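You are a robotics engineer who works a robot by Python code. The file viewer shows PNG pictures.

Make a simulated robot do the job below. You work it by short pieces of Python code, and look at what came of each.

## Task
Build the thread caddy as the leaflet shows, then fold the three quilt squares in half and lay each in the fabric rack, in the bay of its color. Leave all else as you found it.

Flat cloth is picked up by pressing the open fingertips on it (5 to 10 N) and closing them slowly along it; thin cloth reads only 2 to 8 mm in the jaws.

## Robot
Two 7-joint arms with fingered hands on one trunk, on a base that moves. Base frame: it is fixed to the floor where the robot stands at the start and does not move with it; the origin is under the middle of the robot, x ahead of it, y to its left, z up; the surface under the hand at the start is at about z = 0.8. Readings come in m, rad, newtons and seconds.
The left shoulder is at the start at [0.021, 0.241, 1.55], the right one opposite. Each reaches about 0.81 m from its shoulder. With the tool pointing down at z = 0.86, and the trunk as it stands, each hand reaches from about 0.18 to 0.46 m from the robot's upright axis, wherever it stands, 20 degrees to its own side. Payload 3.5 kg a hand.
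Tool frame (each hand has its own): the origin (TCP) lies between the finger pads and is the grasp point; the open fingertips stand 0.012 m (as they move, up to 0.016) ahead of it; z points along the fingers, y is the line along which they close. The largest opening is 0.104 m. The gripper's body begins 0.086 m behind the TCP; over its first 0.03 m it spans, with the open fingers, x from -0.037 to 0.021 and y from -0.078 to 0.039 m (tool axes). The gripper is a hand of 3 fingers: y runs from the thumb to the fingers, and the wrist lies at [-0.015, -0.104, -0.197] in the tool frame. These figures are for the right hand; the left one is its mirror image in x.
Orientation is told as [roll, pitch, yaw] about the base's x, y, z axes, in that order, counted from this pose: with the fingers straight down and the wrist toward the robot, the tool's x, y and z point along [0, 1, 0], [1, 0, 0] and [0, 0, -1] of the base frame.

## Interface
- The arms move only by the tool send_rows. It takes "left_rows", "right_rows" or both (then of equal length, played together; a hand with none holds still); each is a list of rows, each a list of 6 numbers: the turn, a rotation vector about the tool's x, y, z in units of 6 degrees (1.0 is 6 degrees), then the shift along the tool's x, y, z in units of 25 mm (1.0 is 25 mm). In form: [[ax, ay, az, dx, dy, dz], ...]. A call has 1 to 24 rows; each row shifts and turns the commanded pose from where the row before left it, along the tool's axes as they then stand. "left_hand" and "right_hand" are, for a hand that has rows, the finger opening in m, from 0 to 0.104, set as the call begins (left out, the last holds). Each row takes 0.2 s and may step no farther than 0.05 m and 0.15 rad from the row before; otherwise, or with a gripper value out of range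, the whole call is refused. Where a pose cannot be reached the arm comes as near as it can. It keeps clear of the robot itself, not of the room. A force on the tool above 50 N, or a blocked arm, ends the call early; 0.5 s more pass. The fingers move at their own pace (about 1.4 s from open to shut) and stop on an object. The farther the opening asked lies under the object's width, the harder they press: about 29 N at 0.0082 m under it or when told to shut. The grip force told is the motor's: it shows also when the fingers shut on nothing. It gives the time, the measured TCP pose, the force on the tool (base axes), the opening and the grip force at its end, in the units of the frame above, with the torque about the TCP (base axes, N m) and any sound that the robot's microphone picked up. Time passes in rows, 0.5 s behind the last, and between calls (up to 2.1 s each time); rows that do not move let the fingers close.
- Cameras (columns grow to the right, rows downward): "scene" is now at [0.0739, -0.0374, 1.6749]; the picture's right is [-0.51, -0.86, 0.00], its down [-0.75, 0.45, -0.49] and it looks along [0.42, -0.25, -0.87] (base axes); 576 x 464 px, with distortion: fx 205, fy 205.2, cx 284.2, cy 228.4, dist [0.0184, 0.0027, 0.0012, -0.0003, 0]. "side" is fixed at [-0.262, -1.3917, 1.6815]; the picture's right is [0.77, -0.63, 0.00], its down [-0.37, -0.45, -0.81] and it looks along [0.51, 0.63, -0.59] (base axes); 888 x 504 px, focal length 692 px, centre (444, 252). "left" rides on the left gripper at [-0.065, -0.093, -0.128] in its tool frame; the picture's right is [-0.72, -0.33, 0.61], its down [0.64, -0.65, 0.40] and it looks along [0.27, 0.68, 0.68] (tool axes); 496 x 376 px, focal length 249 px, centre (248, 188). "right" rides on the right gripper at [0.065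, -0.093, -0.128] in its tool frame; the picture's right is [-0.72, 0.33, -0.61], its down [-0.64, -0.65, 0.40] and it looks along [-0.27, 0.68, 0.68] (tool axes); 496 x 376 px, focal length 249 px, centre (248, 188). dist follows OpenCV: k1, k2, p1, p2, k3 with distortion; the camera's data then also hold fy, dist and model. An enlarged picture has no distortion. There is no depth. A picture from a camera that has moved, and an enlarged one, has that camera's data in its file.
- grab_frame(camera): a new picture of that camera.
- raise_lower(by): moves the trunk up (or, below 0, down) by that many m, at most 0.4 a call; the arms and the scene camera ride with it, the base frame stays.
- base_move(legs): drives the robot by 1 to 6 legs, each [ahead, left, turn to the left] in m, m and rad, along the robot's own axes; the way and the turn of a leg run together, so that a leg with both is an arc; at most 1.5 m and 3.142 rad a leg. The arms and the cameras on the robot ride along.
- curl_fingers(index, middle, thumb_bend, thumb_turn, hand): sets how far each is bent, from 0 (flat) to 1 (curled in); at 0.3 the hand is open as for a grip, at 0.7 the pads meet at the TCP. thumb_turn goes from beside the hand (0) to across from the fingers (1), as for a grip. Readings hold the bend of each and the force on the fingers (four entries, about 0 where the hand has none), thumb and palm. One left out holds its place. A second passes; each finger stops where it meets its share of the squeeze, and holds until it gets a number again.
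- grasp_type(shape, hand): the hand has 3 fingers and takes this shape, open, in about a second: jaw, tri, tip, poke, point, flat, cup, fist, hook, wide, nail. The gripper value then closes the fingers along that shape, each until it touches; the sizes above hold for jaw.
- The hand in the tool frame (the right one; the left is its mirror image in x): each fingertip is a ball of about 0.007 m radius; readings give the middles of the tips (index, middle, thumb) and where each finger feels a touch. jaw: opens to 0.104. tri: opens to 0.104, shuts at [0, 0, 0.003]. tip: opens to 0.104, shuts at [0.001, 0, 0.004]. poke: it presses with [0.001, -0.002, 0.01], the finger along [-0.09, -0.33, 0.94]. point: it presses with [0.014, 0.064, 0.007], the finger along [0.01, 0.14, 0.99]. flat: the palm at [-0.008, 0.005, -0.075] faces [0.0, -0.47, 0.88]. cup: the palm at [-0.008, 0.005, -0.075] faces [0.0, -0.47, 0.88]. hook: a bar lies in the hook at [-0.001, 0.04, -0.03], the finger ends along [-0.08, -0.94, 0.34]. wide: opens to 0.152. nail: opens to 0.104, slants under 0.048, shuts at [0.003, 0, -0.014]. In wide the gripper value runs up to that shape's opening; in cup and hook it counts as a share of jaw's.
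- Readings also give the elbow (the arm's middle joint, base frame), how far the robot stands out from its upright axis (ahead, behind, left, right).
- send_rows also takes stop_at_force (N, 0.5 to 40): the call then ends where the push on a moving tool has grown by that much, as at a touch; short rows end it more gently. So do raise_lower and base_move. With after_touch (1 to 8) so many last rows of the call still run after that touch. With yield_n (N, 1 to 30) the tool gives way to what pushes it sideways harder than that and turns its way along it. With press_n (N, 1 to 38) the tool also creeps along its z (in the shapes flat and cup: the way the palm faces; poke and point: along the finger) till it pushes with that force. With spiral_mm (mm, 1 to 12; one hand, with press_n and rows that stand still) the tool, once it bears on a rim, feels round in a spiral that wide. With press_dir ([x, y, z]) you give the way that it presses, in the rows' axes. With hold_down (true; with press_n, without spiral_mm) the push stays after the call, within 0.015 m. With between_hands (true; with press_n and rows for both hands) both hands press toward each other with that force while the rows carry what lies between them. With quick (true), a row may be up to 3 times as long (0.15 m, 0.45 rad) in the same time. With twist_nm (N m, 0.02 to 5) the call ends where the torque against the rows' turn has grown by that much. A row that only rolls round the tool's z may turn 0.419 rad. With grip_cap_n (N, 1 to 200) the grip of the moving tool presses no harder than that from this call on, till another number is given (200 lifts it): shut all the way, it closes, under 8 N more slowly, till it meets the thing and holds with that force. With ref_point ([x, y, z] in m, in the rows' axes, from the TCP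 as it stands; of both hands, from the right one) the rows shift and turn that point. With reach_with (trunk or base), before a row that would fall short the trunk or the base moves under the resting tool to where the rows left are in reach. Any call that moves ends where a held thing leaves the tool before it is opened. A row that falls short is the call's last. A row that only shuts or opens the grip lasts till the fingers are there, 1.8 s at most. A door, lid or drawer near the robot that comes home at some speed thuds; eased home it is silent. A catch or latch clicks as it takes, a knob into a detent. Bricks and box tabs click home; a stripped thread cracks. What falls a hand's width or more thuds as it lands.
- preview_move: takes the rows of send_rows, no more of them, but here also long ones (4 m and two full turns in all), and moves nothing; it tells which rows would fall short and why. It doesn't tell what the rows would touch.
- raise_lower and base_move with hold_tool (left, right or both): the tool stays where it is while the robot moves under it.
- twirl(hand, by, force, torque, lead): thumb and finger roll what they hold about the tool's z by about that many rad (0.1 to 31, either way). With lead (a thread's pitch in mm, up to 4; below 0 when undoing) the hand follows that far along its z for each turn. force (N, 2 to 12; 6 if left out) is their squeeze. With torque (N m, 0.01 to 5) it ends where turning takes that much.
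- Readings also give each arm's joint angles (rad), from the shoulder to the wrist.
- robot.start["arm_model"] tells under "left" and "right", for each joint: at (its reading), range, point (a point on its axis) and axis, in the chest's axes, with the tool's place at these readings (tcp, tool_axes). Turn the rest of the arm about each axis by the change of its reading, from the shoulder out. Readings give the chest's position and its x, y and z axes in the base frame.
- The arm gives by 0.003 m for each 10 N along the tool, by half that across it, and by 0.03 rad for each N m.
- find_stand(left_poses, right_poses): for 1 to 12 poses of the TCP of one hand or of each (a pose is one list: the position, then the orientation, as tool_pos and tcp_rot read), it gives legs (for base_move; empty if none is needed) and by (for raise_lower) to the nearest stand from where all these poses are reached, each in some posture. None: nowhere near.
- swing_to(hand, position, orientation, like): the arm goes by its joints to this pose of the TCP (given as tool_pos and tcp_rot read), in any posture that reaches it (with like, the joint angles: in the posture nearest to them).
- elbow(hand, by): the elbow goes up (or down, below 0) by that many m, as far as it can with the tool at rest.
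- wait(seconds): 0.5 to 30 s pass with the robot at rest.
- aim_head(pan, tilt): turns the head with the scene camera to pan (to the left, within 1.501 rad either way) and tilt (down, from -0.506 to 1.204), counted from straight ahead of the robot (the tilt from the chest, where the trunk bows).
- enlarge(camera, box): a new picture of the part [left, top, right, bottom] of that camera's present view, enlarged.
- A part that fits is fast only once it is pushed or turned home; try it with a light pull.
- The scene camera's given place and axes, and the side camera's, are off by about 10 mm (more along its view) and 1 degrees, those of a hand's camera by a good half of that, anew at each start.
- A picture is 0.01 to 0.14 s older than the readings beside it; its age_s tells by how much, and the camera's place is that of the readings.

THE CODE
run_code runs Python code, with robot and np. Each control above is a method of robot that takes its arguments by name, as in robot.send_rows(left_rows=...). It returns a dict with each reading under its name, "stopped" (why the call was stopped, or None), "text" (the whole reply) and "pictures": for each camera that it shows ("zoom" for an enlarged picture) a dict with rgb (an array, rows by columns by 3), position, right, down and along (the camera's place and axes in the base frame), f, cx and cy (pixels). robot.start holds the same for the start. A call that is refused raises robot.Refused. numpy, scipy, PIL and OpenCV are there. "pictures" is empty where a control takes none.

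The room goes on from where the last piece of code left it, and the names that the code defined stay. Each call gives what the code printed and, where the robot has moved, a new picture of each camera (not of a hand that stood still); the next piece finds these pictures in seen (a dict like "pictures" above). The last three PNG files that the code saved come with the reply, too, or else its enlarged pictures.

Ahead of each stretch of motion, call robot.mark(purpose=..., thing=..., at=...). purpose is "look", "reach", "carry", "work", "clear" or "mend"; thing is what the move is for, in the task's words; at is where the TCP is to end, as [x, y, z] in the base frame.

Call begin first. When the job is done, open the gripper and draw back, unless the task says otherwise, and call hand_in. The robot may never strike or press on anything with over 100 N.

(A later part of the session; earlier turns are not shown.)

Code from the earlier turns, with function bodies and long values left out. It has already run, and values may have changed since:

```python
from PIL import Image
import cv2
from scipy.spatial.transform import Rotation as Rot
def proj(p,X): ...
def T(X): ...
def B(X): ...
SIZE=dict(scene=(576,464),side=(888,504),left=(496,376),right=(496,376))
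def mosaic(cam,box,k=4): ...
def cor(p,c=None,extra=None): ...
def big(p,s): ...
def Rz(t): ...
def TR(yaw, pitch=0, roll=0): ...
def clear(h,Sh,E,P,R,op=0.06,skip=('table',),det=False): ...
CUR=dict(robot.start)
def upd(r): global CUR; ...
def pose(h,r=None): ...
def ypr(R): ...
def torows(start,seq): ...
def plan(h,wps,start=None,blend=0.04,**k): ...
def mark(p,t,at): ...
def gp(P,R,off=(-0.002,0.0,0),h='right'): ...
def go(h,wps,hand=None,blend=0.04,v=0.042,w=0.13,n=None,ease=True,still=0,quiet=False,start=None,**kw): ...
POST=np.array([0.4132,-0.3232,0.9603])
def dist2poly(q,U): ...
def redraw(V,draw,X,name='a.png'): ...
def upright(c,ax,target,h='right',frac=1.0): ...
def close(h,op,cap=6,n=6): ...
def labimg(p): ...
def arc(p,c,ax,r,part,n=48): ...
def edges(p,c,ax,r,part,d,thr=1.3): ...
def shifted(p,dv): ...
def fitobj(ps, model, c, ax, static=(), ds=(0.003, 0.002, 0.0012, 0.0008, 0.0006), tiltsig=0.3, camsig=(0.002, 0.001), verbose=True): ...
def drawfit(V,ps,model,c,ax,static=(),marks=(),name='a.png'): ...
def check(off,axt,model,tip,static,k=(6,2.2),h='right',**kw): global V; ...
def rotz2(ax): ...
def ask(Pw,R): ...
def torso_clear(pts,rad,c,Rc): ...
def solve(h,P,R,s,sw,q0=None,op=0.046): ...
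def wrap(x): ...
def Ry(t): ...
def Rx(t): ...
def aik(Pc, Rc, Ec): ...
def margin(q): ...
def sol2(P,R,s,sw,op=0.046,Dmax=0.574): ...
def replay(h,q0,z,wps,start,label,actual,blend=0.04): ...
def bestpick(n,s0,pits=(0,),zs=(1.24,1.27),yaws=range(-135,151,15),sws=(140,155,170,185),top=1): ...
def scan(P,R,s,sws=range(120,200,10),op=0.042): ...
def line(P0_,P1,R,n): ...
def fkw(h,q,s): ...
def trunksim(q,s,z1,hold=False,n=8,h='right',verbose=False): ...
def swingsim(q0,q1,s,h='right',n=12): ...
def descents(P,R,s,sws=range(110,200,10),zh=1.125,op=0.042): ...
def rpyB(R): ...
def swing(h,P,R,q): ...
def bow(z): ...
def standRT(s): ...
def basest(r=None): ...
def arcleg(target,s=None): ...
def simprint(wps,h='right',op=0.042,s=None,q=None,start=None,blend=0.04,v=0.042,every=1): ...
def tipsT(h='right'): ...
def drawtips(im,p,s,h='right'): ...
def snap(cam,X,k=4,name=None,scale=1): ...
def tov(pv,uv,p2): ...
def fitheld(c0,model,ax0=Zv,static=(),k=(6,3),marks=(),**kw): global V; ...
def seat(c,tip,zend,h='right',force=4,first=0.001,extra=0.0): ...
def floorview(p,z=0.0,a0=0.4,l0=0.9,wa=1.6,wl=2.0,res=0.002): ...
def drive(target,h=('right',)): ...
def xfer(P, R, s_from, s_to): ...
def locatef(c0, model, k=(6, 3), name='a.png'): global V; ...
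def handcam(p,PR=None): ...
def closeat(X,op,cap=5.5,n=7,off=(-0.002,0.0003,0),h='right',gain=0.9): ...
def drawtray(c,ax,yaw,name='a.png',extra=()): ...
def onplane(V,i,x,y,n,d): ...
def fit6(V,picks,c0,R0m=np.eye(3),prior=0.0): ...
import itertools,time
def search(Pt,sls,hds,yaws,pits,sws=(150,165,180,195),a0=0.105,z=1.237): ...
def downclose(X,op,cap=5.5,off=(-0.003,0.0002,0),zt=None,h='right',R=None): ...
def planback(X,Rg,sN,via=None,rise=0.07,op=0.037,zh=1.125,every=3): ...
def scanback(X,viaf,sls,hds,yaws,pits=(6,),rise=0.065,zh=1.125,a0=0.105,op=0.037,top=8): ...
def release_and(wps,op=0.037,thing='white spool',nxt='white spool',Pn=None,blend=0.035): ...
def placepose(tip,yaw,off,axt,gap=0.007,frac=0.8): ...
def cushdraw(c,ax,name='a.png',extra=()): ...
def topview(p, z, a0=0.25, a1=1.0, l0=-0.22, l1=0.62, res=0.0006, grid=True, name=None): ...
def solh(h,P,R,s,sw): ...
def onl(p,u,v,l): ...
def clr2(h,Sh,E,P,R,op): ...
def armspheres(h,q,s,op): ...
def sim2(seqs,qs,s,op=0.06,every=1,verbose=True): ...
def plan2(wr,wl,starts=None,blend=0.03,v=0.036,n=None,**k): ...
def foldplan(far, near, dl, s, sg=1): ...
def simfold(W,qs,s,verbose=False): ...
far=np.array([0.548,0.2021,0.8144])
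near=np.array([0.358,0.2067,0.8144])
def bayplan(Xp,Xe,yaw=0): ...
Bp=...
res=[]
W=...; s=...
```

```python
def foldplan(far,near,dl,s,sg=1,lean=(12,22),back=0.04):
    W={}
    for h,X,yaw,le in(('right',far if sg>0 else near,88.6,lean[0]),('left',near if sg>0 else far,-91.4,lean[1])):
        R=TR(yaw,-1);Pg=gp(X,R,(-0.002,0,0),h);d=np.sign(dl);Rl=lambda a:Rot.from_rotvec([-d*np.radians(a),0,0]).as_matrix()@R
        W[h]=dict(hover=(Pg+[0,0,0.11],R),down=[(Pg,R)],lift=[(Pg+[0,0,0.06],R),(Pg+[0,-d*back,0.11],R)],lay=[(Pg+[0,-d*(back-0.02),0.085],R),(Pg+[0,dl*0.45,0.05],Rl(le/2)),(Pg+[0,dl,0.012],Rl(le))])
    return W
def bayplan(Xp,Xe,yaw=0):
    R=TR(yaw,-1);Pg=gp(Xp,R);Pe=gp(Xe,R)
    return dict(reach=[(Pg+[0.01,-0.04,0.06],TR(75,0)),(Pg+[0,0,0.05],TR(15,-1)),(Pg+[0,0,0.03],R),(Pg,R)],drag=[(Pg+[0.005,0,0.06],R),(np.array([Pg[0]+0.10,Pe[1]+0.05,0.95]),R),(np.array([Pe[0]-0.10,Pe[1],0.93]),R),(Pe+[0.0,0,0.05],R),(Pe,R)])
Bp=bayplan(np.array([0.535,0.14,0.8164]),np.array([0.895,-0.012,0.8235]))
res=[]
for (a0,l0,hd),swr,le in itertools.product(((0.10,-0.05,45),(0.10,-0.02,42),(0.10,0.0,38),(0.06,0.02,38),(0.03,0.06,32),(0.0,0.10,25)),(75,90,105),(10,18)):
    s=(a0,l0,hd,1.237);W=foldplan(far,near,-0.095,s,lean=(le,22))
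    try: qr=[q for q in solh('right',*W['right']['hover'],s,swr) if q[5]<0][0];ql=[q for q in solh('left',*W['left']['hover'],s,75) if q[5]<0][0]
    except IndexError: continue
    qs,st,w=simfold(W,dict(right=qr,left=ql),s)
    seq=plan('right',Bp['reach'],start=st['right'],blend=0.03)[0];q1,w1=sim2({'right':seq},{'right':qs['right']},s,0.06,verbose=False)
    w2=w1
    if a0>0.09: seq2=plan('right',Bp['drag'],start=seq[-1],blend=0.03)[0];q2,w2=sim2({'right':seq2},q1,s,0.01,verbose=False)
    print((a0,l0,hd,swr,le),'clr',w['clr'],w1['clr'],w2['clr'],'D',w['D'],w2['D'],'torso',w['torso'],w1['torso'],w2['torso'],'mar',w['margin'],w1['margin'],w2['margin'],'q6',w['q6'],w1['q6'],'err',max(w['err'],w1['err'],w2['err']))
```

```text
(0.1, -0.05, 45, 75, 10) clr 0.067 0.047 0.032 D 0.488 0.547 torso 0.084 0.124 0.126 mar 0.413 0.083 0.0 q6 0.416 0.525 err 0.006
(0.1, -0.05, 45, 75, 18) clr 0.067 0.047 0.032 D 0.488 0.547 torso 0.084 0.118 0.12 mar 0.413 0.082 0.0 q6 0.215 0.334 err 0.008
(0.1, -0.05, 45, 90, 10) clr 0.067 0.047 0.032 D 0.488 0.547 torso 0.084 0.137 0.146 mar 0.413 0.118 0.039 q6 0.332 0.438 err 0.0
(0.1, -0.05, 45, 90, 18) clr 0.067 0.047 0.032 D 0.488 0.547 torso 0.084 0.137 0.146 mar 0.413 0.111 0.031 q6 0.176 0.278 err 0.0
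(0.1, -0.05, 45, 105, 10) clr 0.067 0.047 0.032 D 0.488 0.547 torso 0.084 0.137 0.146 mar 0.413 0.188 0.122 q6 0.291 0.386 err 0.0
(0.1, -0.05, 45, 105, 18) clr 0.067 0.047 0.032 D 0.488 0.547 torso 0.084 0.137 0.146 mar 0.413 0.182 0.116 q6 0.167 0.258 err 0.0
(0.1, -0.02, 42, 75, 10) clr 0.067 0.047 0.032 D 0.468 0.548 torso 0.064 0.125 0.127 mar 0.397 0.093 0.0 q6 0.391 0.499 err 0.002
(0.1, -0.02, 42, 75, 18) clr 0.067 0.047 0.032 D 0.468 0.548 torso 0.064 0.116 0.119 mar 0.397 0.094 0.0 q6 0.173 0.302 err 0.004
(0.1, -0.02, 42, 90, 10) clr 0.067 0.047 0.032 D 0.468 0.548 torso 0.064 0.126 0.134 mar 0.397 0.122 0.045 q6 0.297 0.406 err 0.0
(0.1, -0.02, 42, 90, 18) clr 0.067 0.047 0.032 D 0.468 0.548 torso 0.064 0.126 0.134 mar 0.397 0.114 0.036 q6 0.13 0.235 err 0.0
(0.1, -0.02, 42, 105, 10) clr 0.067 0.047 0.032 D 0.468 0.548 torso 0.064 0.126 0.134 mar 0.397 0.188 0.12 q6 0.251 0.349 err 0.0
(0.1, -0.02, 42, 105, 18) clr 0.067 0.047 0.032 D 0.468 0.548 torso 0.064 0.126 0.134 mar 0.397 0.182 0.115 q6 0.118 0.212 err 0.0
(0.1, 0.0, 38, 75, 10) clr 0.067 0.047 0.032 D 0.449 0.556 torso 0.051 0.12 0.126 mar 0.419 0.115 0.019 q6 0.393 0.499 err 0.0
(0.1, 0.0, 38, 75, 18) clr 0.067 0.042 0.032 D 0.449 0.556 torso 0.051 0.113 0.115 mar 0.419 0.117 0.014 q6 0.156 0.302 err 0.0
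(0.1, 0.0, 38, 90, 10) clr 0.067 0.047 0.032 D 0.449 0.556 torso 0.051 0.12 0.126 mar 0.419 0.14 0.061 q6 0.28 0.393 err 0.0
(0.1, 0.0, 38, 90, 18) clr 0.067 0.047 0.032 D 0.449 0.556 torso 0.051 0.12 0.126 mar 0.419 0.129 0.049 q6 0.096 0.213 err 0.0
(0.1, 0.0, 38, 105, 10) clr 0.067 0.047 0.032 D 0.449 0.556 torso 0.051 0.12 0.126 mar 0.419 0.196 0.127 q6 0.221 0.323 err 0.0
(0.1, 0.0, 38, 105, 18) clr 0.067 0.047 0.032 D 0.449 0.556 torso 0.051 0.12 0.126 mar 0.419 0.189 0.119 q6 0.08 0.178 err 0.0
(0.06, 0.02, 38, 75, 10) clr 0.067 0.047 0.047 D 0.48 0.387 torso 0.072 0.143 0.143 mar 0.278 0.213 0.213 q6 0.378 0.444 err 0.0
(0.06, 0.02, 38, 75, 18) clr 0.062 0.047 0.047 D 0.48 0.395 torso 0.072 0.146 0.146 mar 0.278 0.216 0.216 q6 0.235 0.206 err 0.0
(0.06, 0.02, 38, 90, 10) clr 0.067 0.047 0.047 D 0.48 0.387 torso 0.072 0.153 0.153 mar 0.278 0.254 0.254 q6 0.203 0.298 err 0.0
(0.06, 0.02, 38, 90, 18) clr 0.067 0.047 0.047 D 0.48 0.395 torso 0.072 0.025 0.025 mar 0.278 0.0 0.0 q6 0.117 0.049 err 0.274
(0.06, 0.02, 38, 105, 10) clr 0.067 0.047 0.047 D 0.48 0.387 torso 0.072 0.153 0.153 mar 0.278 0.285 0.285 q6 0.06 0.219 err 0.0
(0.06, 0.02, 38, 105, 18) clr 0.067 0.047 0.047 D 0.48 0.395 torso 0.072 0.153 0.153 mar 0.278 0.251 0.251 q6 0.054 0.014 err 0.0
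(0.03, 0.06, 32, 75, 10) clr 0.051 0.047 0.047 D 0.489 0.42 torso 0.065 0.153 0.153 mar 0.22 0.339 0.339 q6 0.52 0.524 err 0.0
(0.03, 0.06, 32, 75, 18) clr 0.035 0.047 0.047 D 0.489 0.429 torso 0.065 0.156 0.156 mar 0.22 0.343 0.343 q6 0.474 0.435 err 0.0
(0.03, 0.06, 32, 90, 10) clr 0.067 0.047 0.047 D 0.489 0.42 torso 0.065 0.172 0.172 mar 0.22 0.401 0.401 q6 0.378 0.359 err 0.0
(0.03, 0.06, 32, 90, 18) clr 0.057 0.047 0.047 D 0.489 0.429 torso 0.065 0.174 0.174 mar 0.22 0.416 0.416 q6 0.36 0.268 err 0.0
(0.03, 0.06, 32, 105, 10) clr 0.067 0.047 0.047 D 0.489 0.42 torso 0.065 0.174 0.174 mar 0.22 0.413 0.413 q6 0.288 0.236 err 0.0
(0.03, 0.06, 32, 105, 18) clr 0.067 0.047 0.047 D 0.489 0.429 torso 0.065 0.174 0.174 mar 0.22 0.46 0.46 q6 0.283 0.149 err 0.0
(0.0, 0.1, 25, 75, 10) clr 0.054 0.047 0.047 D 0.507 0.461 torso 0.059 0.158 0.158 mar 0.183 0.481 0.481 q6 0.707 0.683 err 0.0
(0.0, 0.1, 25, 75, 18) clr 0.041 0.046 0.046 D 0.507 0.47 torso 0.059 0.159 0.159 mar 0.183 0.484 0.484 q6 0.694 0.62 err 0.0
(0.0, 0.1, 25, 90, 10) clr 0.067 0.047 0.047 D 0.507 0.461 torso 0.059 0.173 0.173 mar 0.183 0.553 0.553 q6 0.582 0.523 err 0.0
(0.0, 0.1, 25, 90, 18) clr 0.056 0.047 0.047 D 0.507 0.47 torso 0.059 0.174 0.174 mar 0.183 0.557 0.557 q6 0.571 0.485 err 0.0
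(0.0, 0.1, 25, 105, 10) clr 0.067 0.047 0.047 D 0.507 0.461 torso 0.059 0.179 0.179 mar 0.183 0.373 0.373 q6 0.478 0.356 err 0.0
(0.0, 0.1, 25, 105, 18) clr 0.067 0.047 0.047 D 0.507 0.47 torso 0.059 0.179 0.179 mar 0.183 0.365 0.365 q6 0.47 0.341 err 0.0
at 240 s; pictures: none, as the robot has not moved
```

```python
sA=(0.098,-0.055,45,1.237);sF=basest()
W=foldplan(far,near,-0.095,sA,lean=(12,22))
qrT=[q for q in solh('right',*W['right']['hover'],sA,100) if q[5]<0][0];qlT=[q for q in solh('left',*W['left']['hover'],sA,75) if q[5]<0][0]
HF={h:xfer(*W[h]['hover'],sA,sF) for h in W};print({h:(HF[h][0],ypr(HF[h][1])) for h in HF},qrT,qlT)
P,R=pose('right');Pl,Rl=pose('left')
print('right rise, then swing')
seq,rows,q1=simprint([(P+[0,0,0.075],R)],op=0.06)
swingsim(q1,qrT,sF)
print('left by rows')
wl=[(Pl+[0.03,0.0,0.13],TR(55)),(HF['left'][0]+[-0.06,0.02,0.02],TR(0)),HF['left']]
seql=plan('left',wl,blend=0.04)[0];print(len(seql))
qq,w=sim2({'left':seql},{'left':CUR['left_joint angles'],'right':q1},sF,0.1,every=3);print(w,qq)
swingsim(np.array(CUR['left_joint angles']),qlT,sF,h='left')
```

```text
{'right': (array([-0.0824,  0.1492,  0.9244]), array([123.4186,  -1.    ,   0.    ])), 'left': (array([-0.241 ,  0.0444,  0.9244]), array([-56.5814,  -1.    ,   0.    ]))} [ 1.5834  0.8121 -1.8407  1.8613  1.0858 -0.6571  0.5163] [ 1.2547  0.339  -1.3825  1.5685  1.801  -1.3739 -1.2479]
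right rise, then swing
[ 0.416 -0.321  0.992] [-60.   1.   0.] [ 0.08  2.24 -1.11  1.75  1.7  -0.9   2.31] e0.000 sw160 -0.004 cush torso 0.30
[ 0.416 -0.321  1.018] [-60.   1.   0.] [ 0.12  2.3  -1.11  1.76  1.75 -0.93  2.24] e0.000 sw159 0.010 cush torso 0.29
[ 0.416 -0.321  1.045] [-60.   1.   0.] [ 0.15  2.36 -1.11  1.76  1.8  -0.97  2.17] e0.000 sw159 0.037 cush torso 0.29
[ 0.416 -0.321  1.053] [-60.   1.   0.] [ 0.16  2.38 -1.11  1.76  1.81 -0.98  2.16] e0.000 sw158 0.045 cush torso 0.29
[ 0.416 -0.321  1.053] [-60.   1.   0.] 0.045 cush
[ 0.393 -0.313  0.997] [-52.   8.  -6.] -0.016 cush
[ 0.364 -0.29   0.944] [-43.  16. -10.] -0.023 cush
[ 0.329 -0.256  0.899] [-31.  24. -11.] -0.021 tray
[ 0.29  -0.213  0.863] [-17.  32.  -9.] 0.010 tray
[ 0.247 -0.164  0.837] [ 0. 37. -3.] 0.074 tray
[ 0.201 -0.111  0.823] [21. 38.  5.] 0.137 tray
[ 0.154 -0.058  0.82 ] [41. 36. 13.] 0.183 cush
[ 0.106 -0.006  0.827] [60. 30. 18.] 0.178 cush
[0.058 0.041 0.842] [77. 22. 20.] 0.186 cush
[0.01  0.083 0.865] [93. 13. 17.] 0.209 cush
[-0.037  0.12   0.892] [108.   5.  10.] 0.191 white
[-0.083  0.149  0.924] [123.  -1.   0.] 0.171 white
left by rows
20
l [-0.462  0.014  0.787] [76. -0.  0.] [-0.5  0.2 -0.1  2.3 -0.  -1.1  0.2] sw13 e0.000 0.150 white tor0.06 | arms 0.476
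l [-0.444  0.015  0.87 ] [56.  4. -1.] [-0.2  0.4 -0.1  2.5  0.4 -1.5  0.1] sw27 e0.034 0.196 white tor0.07 | arms 0.491
l [-0.381  0.035  0.917] [32.  0.  0.] [ 0.1  0.4 -0.3  2.5  0.6 -1.6 -0.1] sw27 e0.000 0.205 white tor0.07 | arms 0.477
l [-0.326  0.055  0.936] [10. -0.  0.] [ 0.4  0.4 -0.4  2.2  0.9 -1.7 -0.3] sw27 e0.000 0.216 white tor0.11 | arms 0.477
l [-0.288  0.06   0.94 ] [-12.  -0.  -0.] [ 0.6  0.3 -0.5  2.   1.1 -1.7 -0.6] sw28 e0.000 0.222 white tor0.11 | arms 0.461
l [-0.265  0.052  0.932] [-34.  -1.  -0.] [ 0.7  0.2 -0.6  1.8  1.2 -1.8 -0.9] sw30 e0.000 0.207 white tor0.10 | arms 0.444
l [-0.243  0.045  0.925] [-54.  -1.  -0.] [ 0.8  0.1 -0.7  1.6  1.3 -1.9 -1.2] sw32 e0.000 0.197 white tor0.10 | arms 0.430
l [-0.241  0.044  0.924] [-57.  -1.   0.] [ 0.8  0.1 -0.8  1.6  1.3 -1.9 -1.3] sw32 e0.000 0.196 white tor0.10 | arms 0.428
{'err': 0.034, 'clr': 0.15, 'torso': 0.057, 'arms': 0.428, 'margin': 0.0, 'q6': 1.092, 'D': 0.451} {'left': array([ 0.8313,  0.1091, -0.7612,  1.5691,  1.3118, -1.8832, -1.2539])}
[-0.467  0.015  0.768] [80. -0.  0.] 0.171 white
[-0.4    0.031  0.777] [68. -2. -5.] 0.155 white
[-0.34   0.04   0.792] [55. -4. -8.] 0.152 white
[-0.288  0.04   0.81 ] [42. -7. -9.] 0.161 white
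[-0.248  0.035  0.829] [ 28. -10.  -8.] 0.180 white
[-0.218  0.027  0.845] [ 15. -11.  -6.] 0.198 white
[-0.2    0.018  0.858] [  1. -12.  -3.] 0.218 white
[-0.191  0.011  0.868] [-12. -11.  -1.] 0.229 white
[-0.191  0.008  0.877] [-23.  -9.   1.] 0.230 white
[-0.198  0.009  0.885] [-34.  -6.   2.] 0.228 white
[-0.209  0.016  0.895] [-43.  -4.   2.] 0.223 white
[-0.224  0.028  0.907] [-50.  -2.   1.] 0.217 white
[-0.241  0.044  0.924] [-57.  -1.  -0.] 0.213 white
at 240 s; pictures: none, as the robot has not moved
```

```python
wr=[(P+[0,0,0.07],R),([0.33,-0.22,1.06],TR(-45,5)),([0.25,-0.12,1.05],TR(-25,12))]
seq,rows,q1=simprint(wr,op=0.062,every=2)
swingsim(q1,qrT,sF)
for t in np.linspace(0,1,7):
    P_,R_,pts=fkw('right',q1+(qrT-q1)*t,sF);X,rad,_,_,_=armspheres('right',q1+(qrT-q1)*t,sF,0.06);XL,radL,_,_,_=armspheres('left',np.array(CUR['left_joint angles']),sF,0.1);print('torso %.3f'%torso_clear(X[:-3],rad[:-3],*standRT(sF)),end=' ')
def drivesim(qs,s0,s1,op=0.06,n=10):
    leg=arcleg(s1,s0)
    for t in np.linspace(0,1,n+1):
        ph=leg[2]*t;k=np.sin(ph/2)/(ph/2) if abs(ph)>1e-6 else 1;d=Rz(np.radians(s0[2])+ph/2)@np.array([leg[0],leg[1],0])*t*k;s=(s0[0]+d[0],s0[1]+d[1],s0[2]+np.degrees(ph),s0[3]);o=''
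        for h in qs:
            P_,R_,pts=fkw(h,qs[h],s);o+='%s %s %.3f %s | '%(h[0],P_.round(2),*clear(h,pts[1],pts[3],P_,R_,op))
        print(np.round(s,3),o,'legs %.3f'%(min(np.hypot(s[0]-a,s[1]-l) for a,l in((0.31,0.555),(0.31,-0.61),(-0.25,0.33)))-0.26))
print();drivesim(dict(right=qrT,left=qlT),sF,sA)
```

```text
[ 0.416 -0.321  0.998] [-60.   1.   0.] [ 0.09  2.26 -1.11  1.75  1.71 -0.91  2.29] e0.000 sw160 -0.003 cush torso 0.30
[ 0.396 -0.298  1.051] [-57.   2.  -0.] [ 0.16  2.41 -1.06  1.85  1.78 -0.97  2.2 ] e0.000 sw158 0.042 cush torso 0.29
[ 0.346 -0.239  1.058] [-48.   4.  -0.] [ 0.14  2.48 -0.9   2.03  1.76 -0.97  2.26] e0.000 sw155 0.057 cush torso 0.28
[ 0.298 -0.18   1.056] [-37.   8.  -0.] [ 0.12  2.49 -0.72  2.14  1.75 -0.97  2.27] e0.000 sw152 0.114 cush torso 0.27
[ 0.257 -0.129  1.051] [-27.  11.  -0.] [ 0.07  2.46 -0.55  2.19  1.74 -0.96  2.26] e0.000 sw148 0.161 tray torso 0.27
[ 0.25 -0.12  1.05] [-25.  12.   0.] [ 0.06  2.46 -0.52  2.19  1.74 -0.96  2.26] e0.000 sw148 0.169 tray torso 0.27
[ 0.25 -0.12  1.05] [-25.  12.   0.] 0.175 tray
[ 0.253 -0.122  1.03 ] [-20.  18.   1.] 0.160 tray
[ 0.248 -0.118  1.004] [-12.  24.   3.] 0.146 tray
[ 0.234 -0.106  0.977] [-3. 29.  7.] 0.148 tray
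[ 0.212 -0.087  0.95 ] [ 9. 32. 11.] 0.170 tray
[ 0.182 -0.061  0.927] [23. 34. 17.] 0.199 tray
[ 0.147 -0.03   0.91 ] [38. 32. 22.] 0.217 cush
[0.107 0.002 0.898] [53. 28. 26.] 0.195 cush
[0.066 0.035 0.894] [67. 22. 27.] 0.182 cush
[0.024 0.067 0.895] [81. 15. 25.] 0.185 cush
[-0.016  0.096  0.901] [95.  8. 20.] 0.207 cush
[-0.052  0.123  0.91 ] [109.   2.  11.] 0.191 white
[-0.083  0.149  0.924] [123.  -1.   0.] 0.171 white
torso 0.189 torso 0.207 torso 0.224 torso 0.232 torso 0.229 torso 0.219 torso 0.202 
[-0.303 -0.318 79.819  1.236] r [-0.08  0.15  0.92] 0.167 white | l [-0.24  0.04  0.92] 0.208 white |  legs 0.390
[-0.271 -0.281 76.337  1.236] r [-0.02  0.17  0.92] 0.197 white | l [-0.19  0.08  0.92] 0.184 white |  legs 0.351
[-0.237 -0.246 72.855  1.236] r [0.04 0.19 0.92] 0.243 white | l [-0.13  0.11  0.92] 0.170 white |  legs 0.317
[-0.201 -0.214 69.373  1.236] r [0.1  0.21 0.92] 0.236 cush | l [-0.07  0.13  0.92] 0.181 white |  legs 0.286
[-0.163 -0.184 65.891  1.236] r [0.16 0.22 0.92] 0.227 cush | l [-0.02  0.15  0.92] 0.213 white |  legs 0.261
[-0.123 -0.156 62.409  1.236] r [0.23 0.22 0.92] 0.222 cush | l [0.05 0.17 0.92] 0.259 white |  legs 0.242
[-0.081 -0.13  58.927  1.236] r [0.29 0.23 0.92] 0.218 cush | l [0.11 0.19 0.92] 0.280 white |  legs 0.230
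[-0.038 -0.107 55.446  1.236] r [0.36 0.23 0.92] 0.213 cush | l [0.17 0.2  0.92] 0.289 white |  legs 0.226
[ 0.006 -0.087 51.964  1.236] r [0.42 0.22 0.92] 0.184 leaf | l [0.23 0.2  0.92] 0.283 table |  legs 0.229
[ 0.052 -0.07  48.482  1.236] r [0.48 0.21 0.92] 0.149 leaf | l [0.29 0.21 0.92] 0.281 table |  legs 0.241
[ 0.098 -0.055 45.     1.236] r [0.55 0.2  0.92] 0.108 rf | l [0.36 0.21 0.92] 0.278 rf |  legs 0.259
at 240 s; pictures: none, as the robot has not moved
```

```python
mark('clear','pincushion',[0.27,-0.145,1.05])
r=upd(robot.send_rows(right_rows=[[0.]*6],right_hand=0.061));print(r['right_opening'],r['right_finger forces'])
wr=[(P+[0,0,0.07],R),([0.33,-0.22,1.06],TR(-45,5)),([0.265,-0.14,1.05],TR(-28,11))]
go('right',wr)
pc=cor(snap('side',POST-[0,0,0.06],4.5));pn=cor(snap('scene',POST-[0,0,0.06],4))
a_=big(pc,800/pc['rgb'].shape[0]);b_=big(pn,800/pn['rgb'].shape[0])
Image.fromarray(np.hstack([a_[:800,300:1100],b_[:800]])).save('a.png')
```

```text
0.0592 [0.0, 0.0, 0.1, 0.0, 0.1, 0.0]
t 243.4 stopped None stand [-0.2966 -0.2816 79.8225  1.2358]
right P [ 0.2629 -0.1415  1.0496] ypr [-27.8  11.1  -0.3] F [-0.5  0.   0.4] op 0.0596 grip 0.1 
   q [0.326, 2.234, -0.592, 2.197, 1.588, -1.257, 2.279] E [ 0.1866 -0.3623  1.4062] sw 130 D 0.315 clr (np.float64(0.15143004430293447), 'tray')
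   fingers [0.0, 0.1, 0.0, 0.0, 0.0, 0.0] [[0.0061, 0.0366, 0.0038], [-0.011, 0.0362, 0.0039], [-0.0007, -0.0376, 0.0033]]
{"right joints allow a turn about the tool's z of": [1.745, -1.222]}
   miss mm [-2.1 -1.5 -0.4]
at 243 s; pictures: scene, right, side, a.png
```

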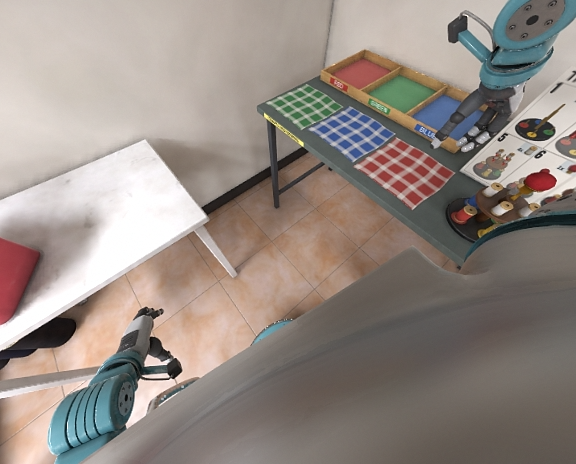

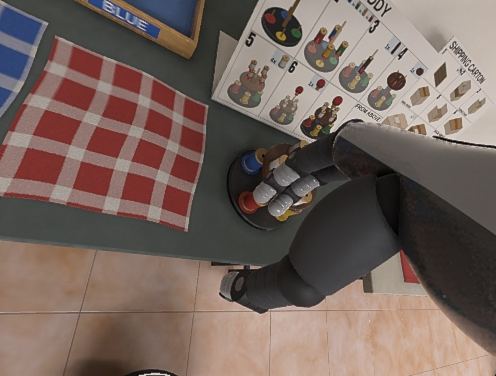

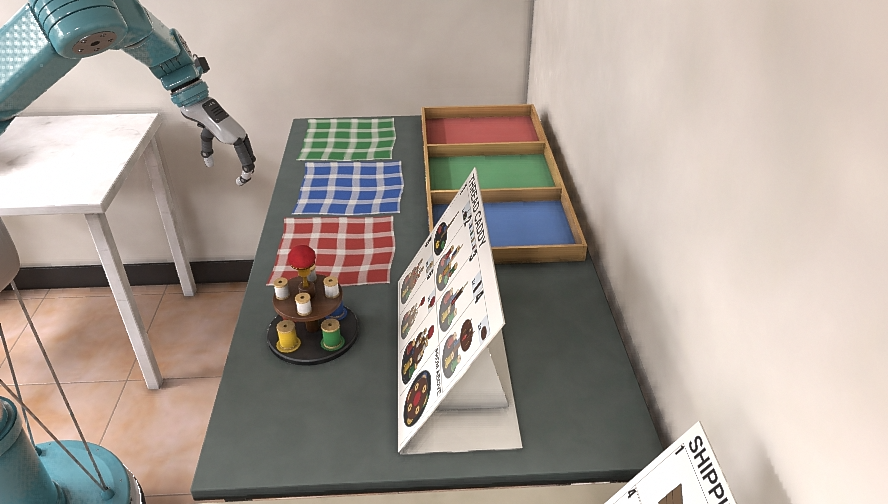

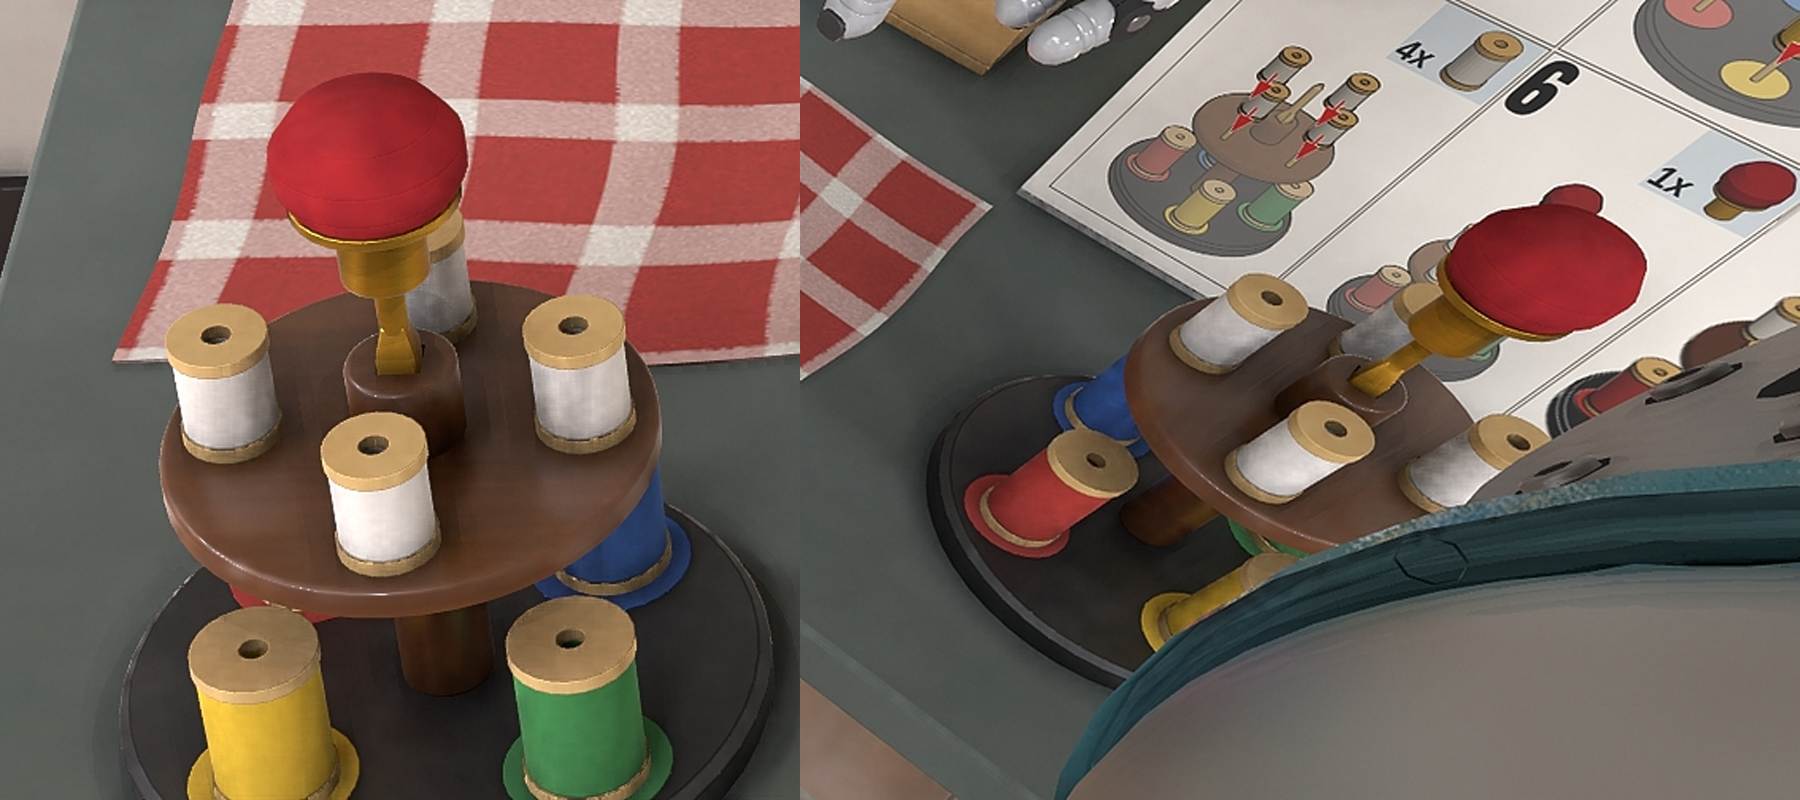

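```python
swingsim(np.array(CUR['right_joint angles']),qrT,basest(),n=6)
mark('reach','blue quilt square',far)
swing('right',*HF['right'],qrT)
swing('left',*HF['left'],qlT)
```

```text
[ 0.264 -0.142  1.051] [-28.  11.  -0.] 0.157 tray
[ 0.24  -0.113  0.993] [-12.  24.   1.] 0.148 tray
[ 0.192 -0.065  0.945] [13. 32.  9.] 0.201 tray
[ 0.126 -0.006  0.915] [42. 30. 19.] 0.200 cush
[0.052 0.053 0.904] [70. 20. 23.] 0.183 cush
[-0.021  0.105  0.908] [96.  8. 17.] 0.217 cush
[-0.082  0.149  0.923] [123.  -1.   0.] 0.171 white
t 246.6 stopped None stand [-0.2965 -0.2816 79.8225  1.2353]
right P [-0.0829  0.1489  0.9251] ypr [123.4  -1.   -0.2] F [0.3 0.7 0.5] op 0.0596 grip 0.1 
   q [1.55, 0.822, -1.785, 1.869, 1.082, -0.691, 0.496] E [ 0.181  -0.1212  1.1983] sw 97 D 0.391 clr (np.float64(0.1683773423887914), 'white')
   fingers [0.0, 0.1, 0.1, 0.0, 0.0, 0.1] [[0.0061, 0.0366, 0.0038], [-0.011, 0.0362, 0.0039], [-0.0007, -0.0376, 0.0033]]
t 250.1 stopped None stand [-0.2963 -0.2827 79.8186  1.2373]
left P [-0.2408  0.0449  0.9226] ypr [-56.8  -0.9  -0.1] F [ 0.5 -0.1  0.5] op 0.1034 grip 0.1 
   q [1.25, 0.34, -1.372, 1.571, 1.794, -1.386, -1.244] E [-0.5538  0.0605  1.1202] sw -73 D 0.453 clr (np.float64(0.19339946477320952), 'white')
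   fingers [0.0, 0.0, 0.0, 0.0, 0.0, 0.1] [[-0.0062, 0.058, 0.0031], [0.0105, 0.0584, 0.0038], [0.0003, -0.0587, 0.0021]]
at 250 s; pictures: scene, right, left, side
```

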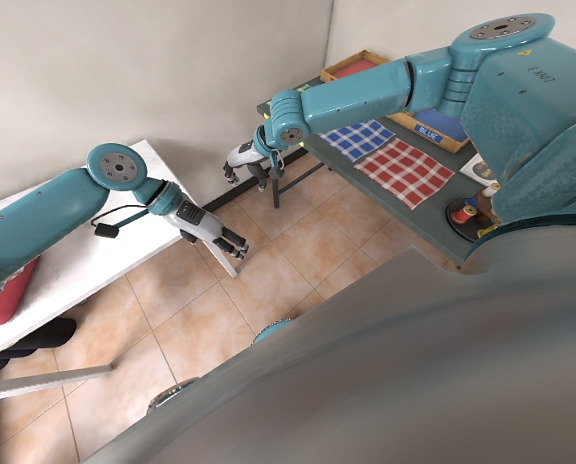

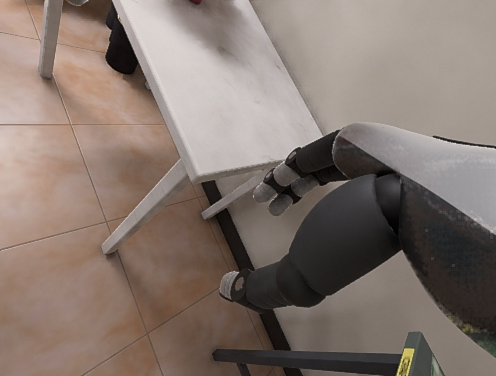

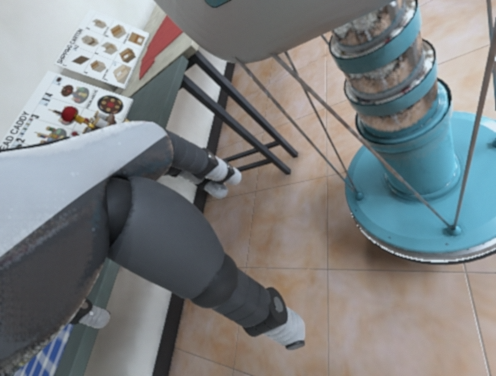

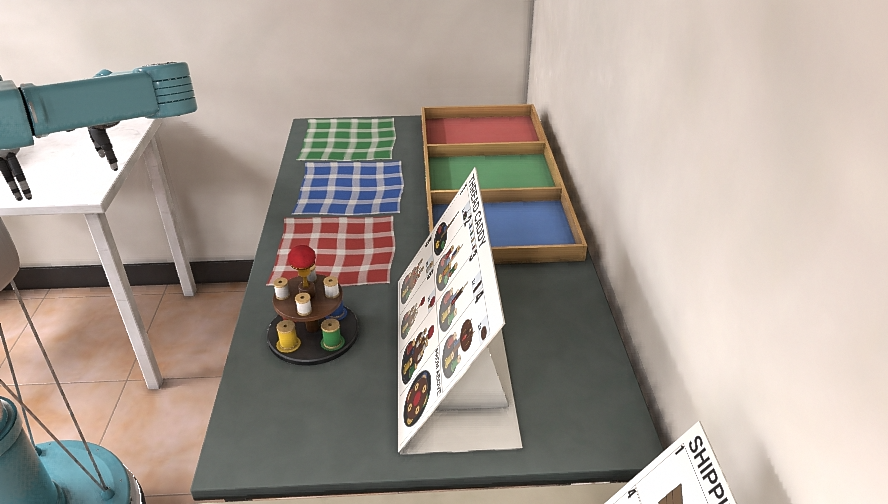

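```python
drive((0.095,-0.055,45),h=('right','left'))
```

```text
t 253.2 stopped None stand [ 0.1273 -0.0278 44.8325  1.2359]
right P [0.5498 0.2026 0.9247] ypr [88.3 -1.  -0.1] F [-0.4  0.3  0.5] op 0.0596 grip 0.0 
   q [1.546, 0.822, -1.785, 1.866, 1.079, -0.688, 0.497] E [ 0.612  -0.1693  1.2005] sw 98 D 0.391 clr (np.float64(0.10550241300990282), 'rf')
   fingers [0.1, 0.0, 0.1, 0.0, 0.1, 0.0] [[0.0061, 0.0366, 0.0038], [-0.011, 0.0362, 0.0039], [-0.0007, -0.0376, 0.0033]]
left P [0.3594 0.2095 0.9243] ypr [-91.5  -0.9  -0.1] F [-0.1 -0.6 -0.1] op 0.1034 grip 0.1 
   q [1.25, 0.34, -1.37, 1.573, 1.792, -1.384, -1.244] E [0.1109 0.4025 1.1183] sw -72 D 0.45 clr (np.float64(0.2753970785338896), 'rf')
   fingers [0.1, 0.1, 0.1, 0.0, 0.0, 0.0] [[-0.0062, 0.058, 0.0031], [0.0105, 0.0584, 0.0038], [0.0003, -0.0587, 0.0021]]
   base [ 0.1013 -0.0536 44.8325  1.2359]
at 253 s; pictures: scene, right, left, side
```

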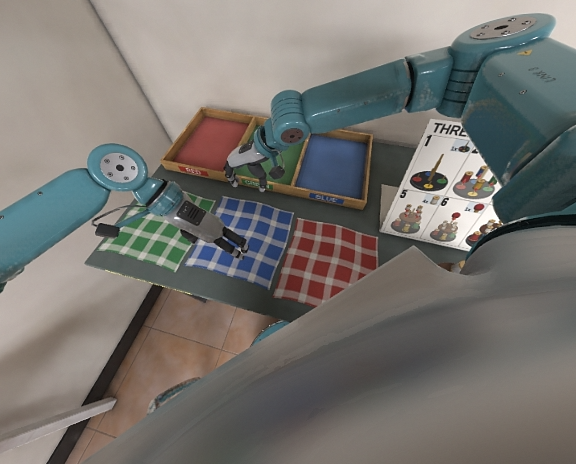

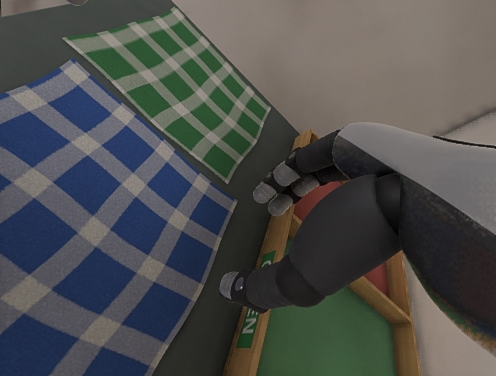

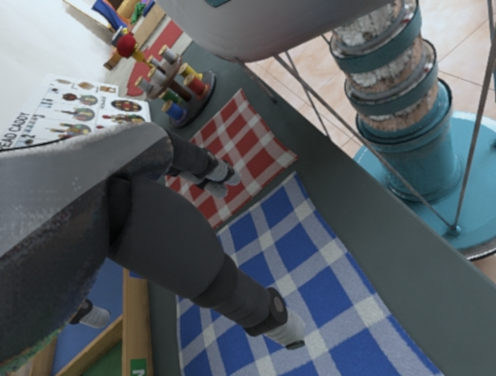

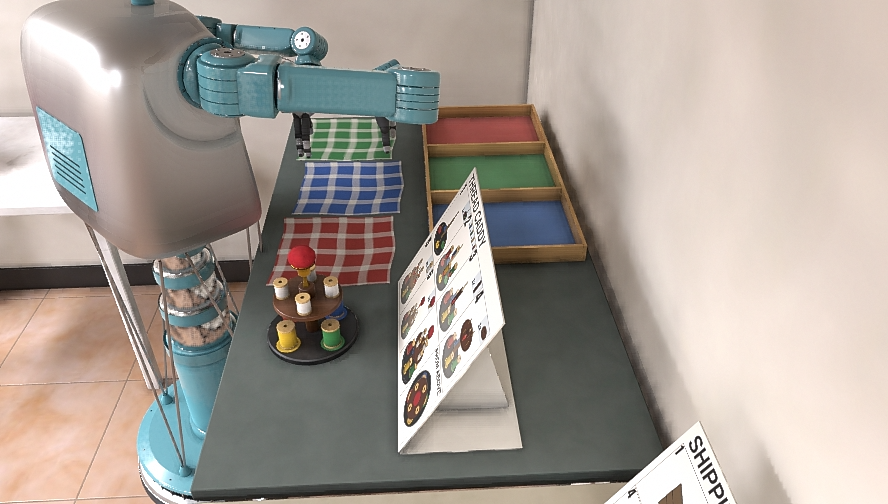

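```python
def full(cam):
    p=dict(robot.grab_frame(camera=cam)['pictures'][cam],cam=cam);return cor(handcam(p))
def viewset(z,a0,a1,l0,l1,cams=('side','scene','right'),res=0.0006,name='a.png',k=(6,4,2),marks=()):
    ims=[]
    for cam,kk in zip(cams,k):
        X=np.array([[a,l,z] for a in(a0,a1) for l in(l0,l1)]);pf=full(cam);U=np.array([proj(pf,B(x)) for x in X]);Wd,Hd=SIZE[cam]
        if cam in('left','right'): box=(0,0,Wd,Hd)
        else: box=(max(0,U[:,0].min()-4),max(0,U[:,1].min()-4),min(Wd,U[:,0].max()+4),min(Hd,U[:,1].max()+4))
        pm=cor(handcam(mosaic(cam,box,k=kk)));im=topview(pm,z,a0,a1,l0,l1,res)
        for X_ in marks: cv2.drawMarker(im,(int((X_[0]-a0)/res),int((l1-X_[1])/res)),(255,0,255),cv2.MARKER_CROSS,12,1)
        ims.append(im)
    Image.fromarray(np.hstack(ims)).save(name)
viewset(0.8027,0.28,0.63,0.04,0.38,marks=[far,near,(0.328,0.332),(0.579,0.326),(0.574,0.077),(0.323,0.083)])
```

```text
at 253 s; pictures: a.png
```

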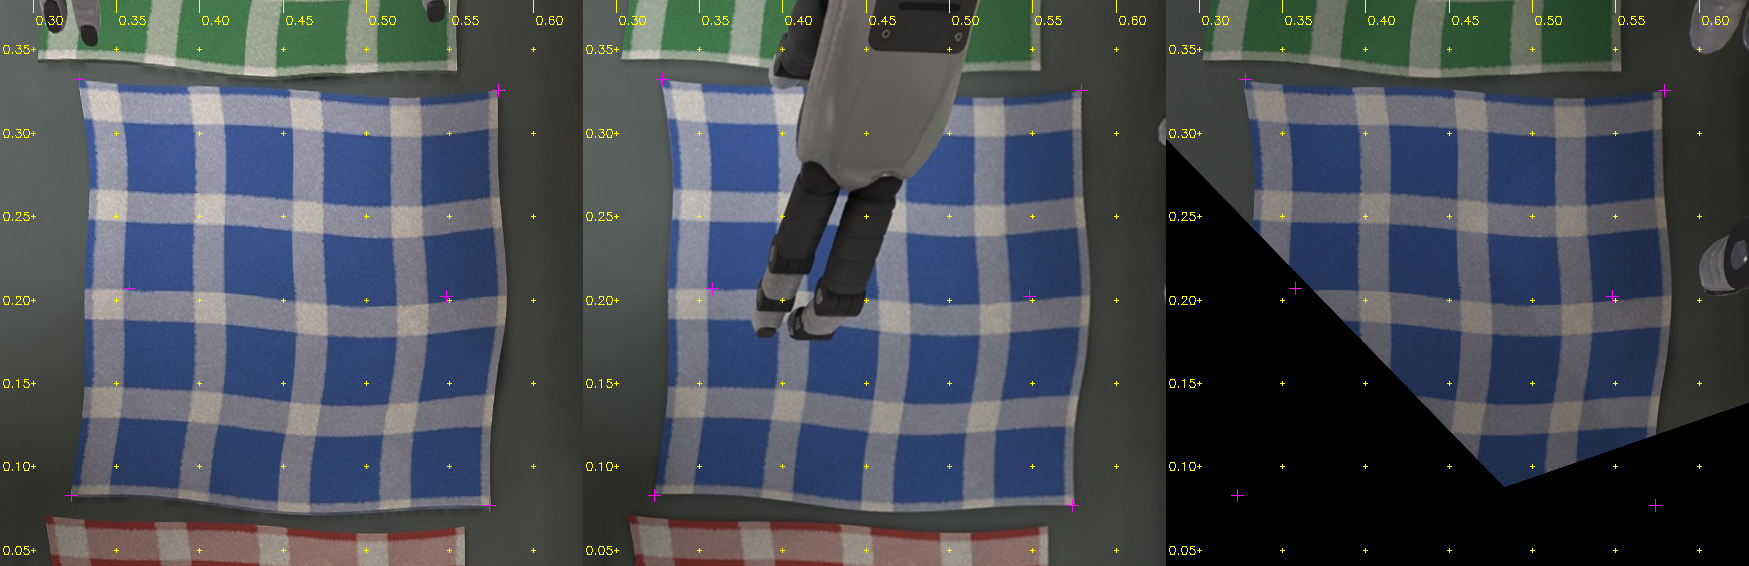

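```python
def show2(r=None):
    r=r or CUR;print('t',r.get('clock'),'stopped',r.get('stopped'),'heard',r.get('heard'))
    for h in('right','left'):
        P,R=pose(h,r);print(h,P,ypr(R).round(1),'F',T(r[h+'_force']).round(1),'mean',np.round(r.get(h+'_mean force',[0]),1),'op',r[h+'_opening'],'grip',r[h+'_gripper_force'],'q',np.round(r[h+'_joint angles'],2))
        print('    fingers',r[h+'_finger forces'],r[h+'_fingertips'],r.get(h+'_touch'))
def go2(wr,wl,hands={},still=0,blend=0.03,v=0.036,n=None,check=True,**kw):
    seqs=plan2(wr,wl,blend=blend,v=v,n=n);a={}
    if check:
        _,w=sim2(seqs,{h:CUR[h+'_joint angles'] for h in('right','left')},basest(),0.06,verbose=False);print(w)
        assert w['err']<0.004 and w['clr']>0.0 and w['arms']>0.01 and w['torso']>0.0,w
    for h in seqs:
        a[h+'_rows']=torows(pose(h),seqs[h])+[[0.]*6]*still
        if h in hands: a[h+'_hand']=hands[h]
    r=upd(robot.send_rows(**a,**kw));show2(r);print('   miss',{h:((pose(h)[0]-seqs[h][-1][0])*1e3).round(1) for h in seqs});return r
def still2(n,hands={},hs=('right','left'),**kw):
    a={h+'_rows':[[0.]*6]*n for h in hs};a.update({h+'_hand':hands[h] for h in hands});r=upd(robot.send_rows(**a,**kw));show2(r);return r
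near=np.array([0.358,0.2062,0.8144]);far=np.array([0.548,0.2003,0.8144]);W=foldplan(far,near,-0.095,sA,lean=(12,22))
mark('reach','blue quilt square',far)
up=np.array([0,0,0.005])
go2([(W['right']['down'][0][0]+up,W['right']['down'][0][1])],[(W['left']['down'][0][0]+up,W['left']['down'][0][1])],hands={'left':0.061},v=0.028)
```

```text
{'err': 0.0, 'clr': 0.067, 'torso': 0.133, 'arms': 0.095, 'margin': 0.635, 'q6': 0.515, 'D': 0.484}
t 255.5 stopped None heard None
right [0.5449 0.2001 0.8192] [88.8 -0.9 -0.1] F [-0.4 -0.2 -0.5] mean [0] op 0.0596 grip 0.0 q [ 1.3   0.74 -1.8   1.68  0.86 -0.53  0.53]
    fingers [0.1, 0.0, 0.0, 0.1, 0.0, 0.0] [[0.0061, 0.0366, 0.0038], [-0.011, 0.0362, 0.0039], [-0.0007, -0.0376, 0.0033]] None
left [0.3573 0.2062 0.8186] [-91.5  -0.9  -0.1] F [-0.2  0.1  0.2] mean [0] op 0.062 grip 0.2 q [ 1.08  0.29 -1.43  1.38  1.68 -1.28 -1.43]
    fingers [0.0, 0.0, 0.0, 0.0, 0.0, 0.0] [[-0.006, 0.0375, 0.004], [0.0109, 0.0372, 0.0039], [0.0, -0.0383, 0.0033]] None
   miss {'right': array([-1.1, -0.3, -0.2]), 'left': array([ 1.3, -0. , -0.8])}
at 256 s; pictures: scene, right, left, side
```

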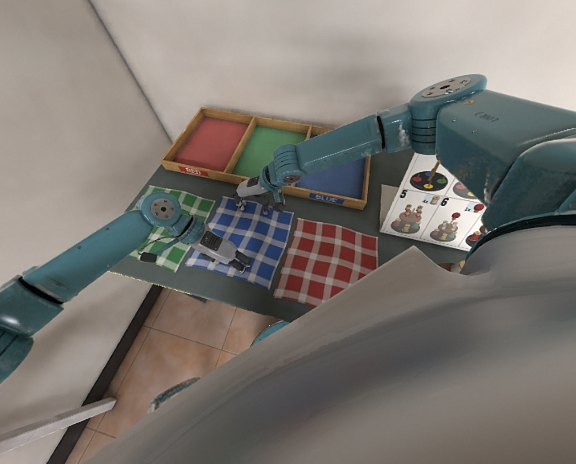

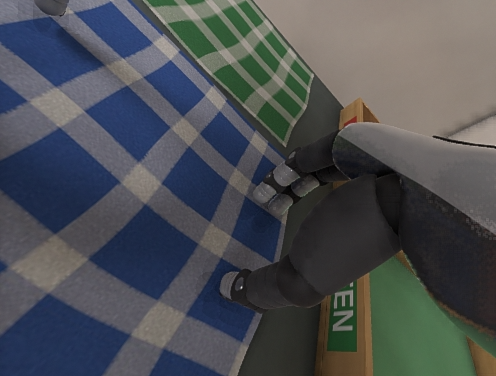

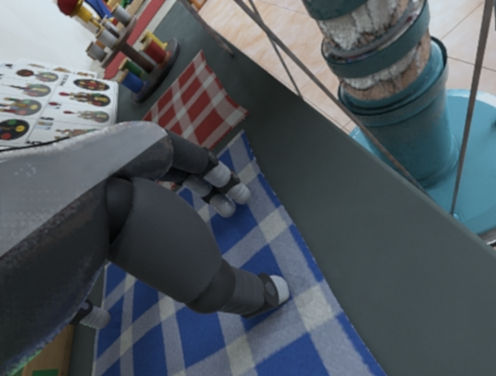

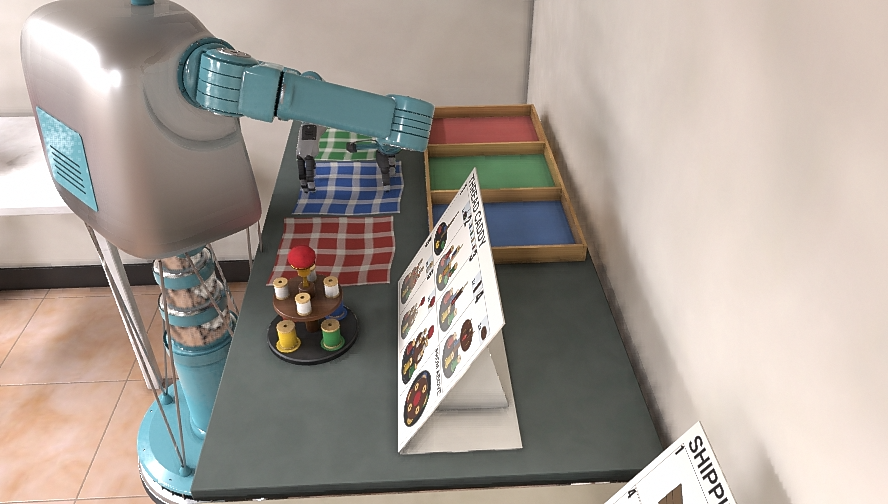

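```python
mark('work','blue quilt square',far)
r=still2(5,press_n=6.5);print(r['text'][-700:])
```

```text
t 257.0 stopped None heard None
right [0.5449 0.2017 0.8131] [88.8 -0.8 -0.2] F [-0.2 -1.   7.1] mean [ 0.1 -0.2  3.5] op 0.0601 grip 0.1 q [ 1.29  0.72 -1.8   1.65  0.86 -0.52  0.53]
    fingers [0.1, 0.1, 0.0, 0.0, 0.1, 0.0] [[0.0061, 0.0366, 0.0038], [-0.011, 0.0362, 0.0039], [0.0, -0.0383, 0.0035]] None
left [0.3558 0.2054 0.8117] [-91.7  -0.5   0. ] F [-0.9 -0.   7.5] mean [-0.   0.4  3.9] op 0.0621 grip 0.1 q [ 1.07  0.28 -1.44  1.36  1.66 -1.28 -1.44]
    fingers [0.0, 0.0, 0.0, 0.1, 0.0, 0.0] [[-0.006, 0.0375, 0.004], [0.0109, 0.0372, 0.0039], [-0.0002, -0.0395, 0.0035]] None
 0.47, 0.48, 1.0]
right_finger forces: [0.1, 0.1, 0.0, 0.0, 0.1, 0.0]
right_fingertips: [[0.0061, 0.0366, 0.0038], [-0.011, 0.0362, 0.0039], [0.0, -0.0383, 0.0035]]
right_joint angles: [1.286, 0.719, -1.796, 1.651, 0.86, -0.517, 0.529]
right_elbow: [0.3928, -0.4717, 1.136]
left joints allow a turn about the tool's z of: [2.094, -3.142]
right joints allow a turn about the tool's z of: [3.142, -0.175]
trunk travel left (down, up): [-0.33, 0.424]
robot x, y, heading: [0.0512, -0.1015, 0.155]
stands out: [0.558, 0.24, 0.363, 0.489]
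chest position: [0.0851, -0.0959, 1.2365]
chest axes: [[0.9829, 0.1526, -0.1035], [-0.1535, 0.9882, -0.0002], [0.1022, 0.016, 0.9946]]
head pan, tilt: [-0.539, 1.063]
at 257 s; pictures: scene, right, left, side
```

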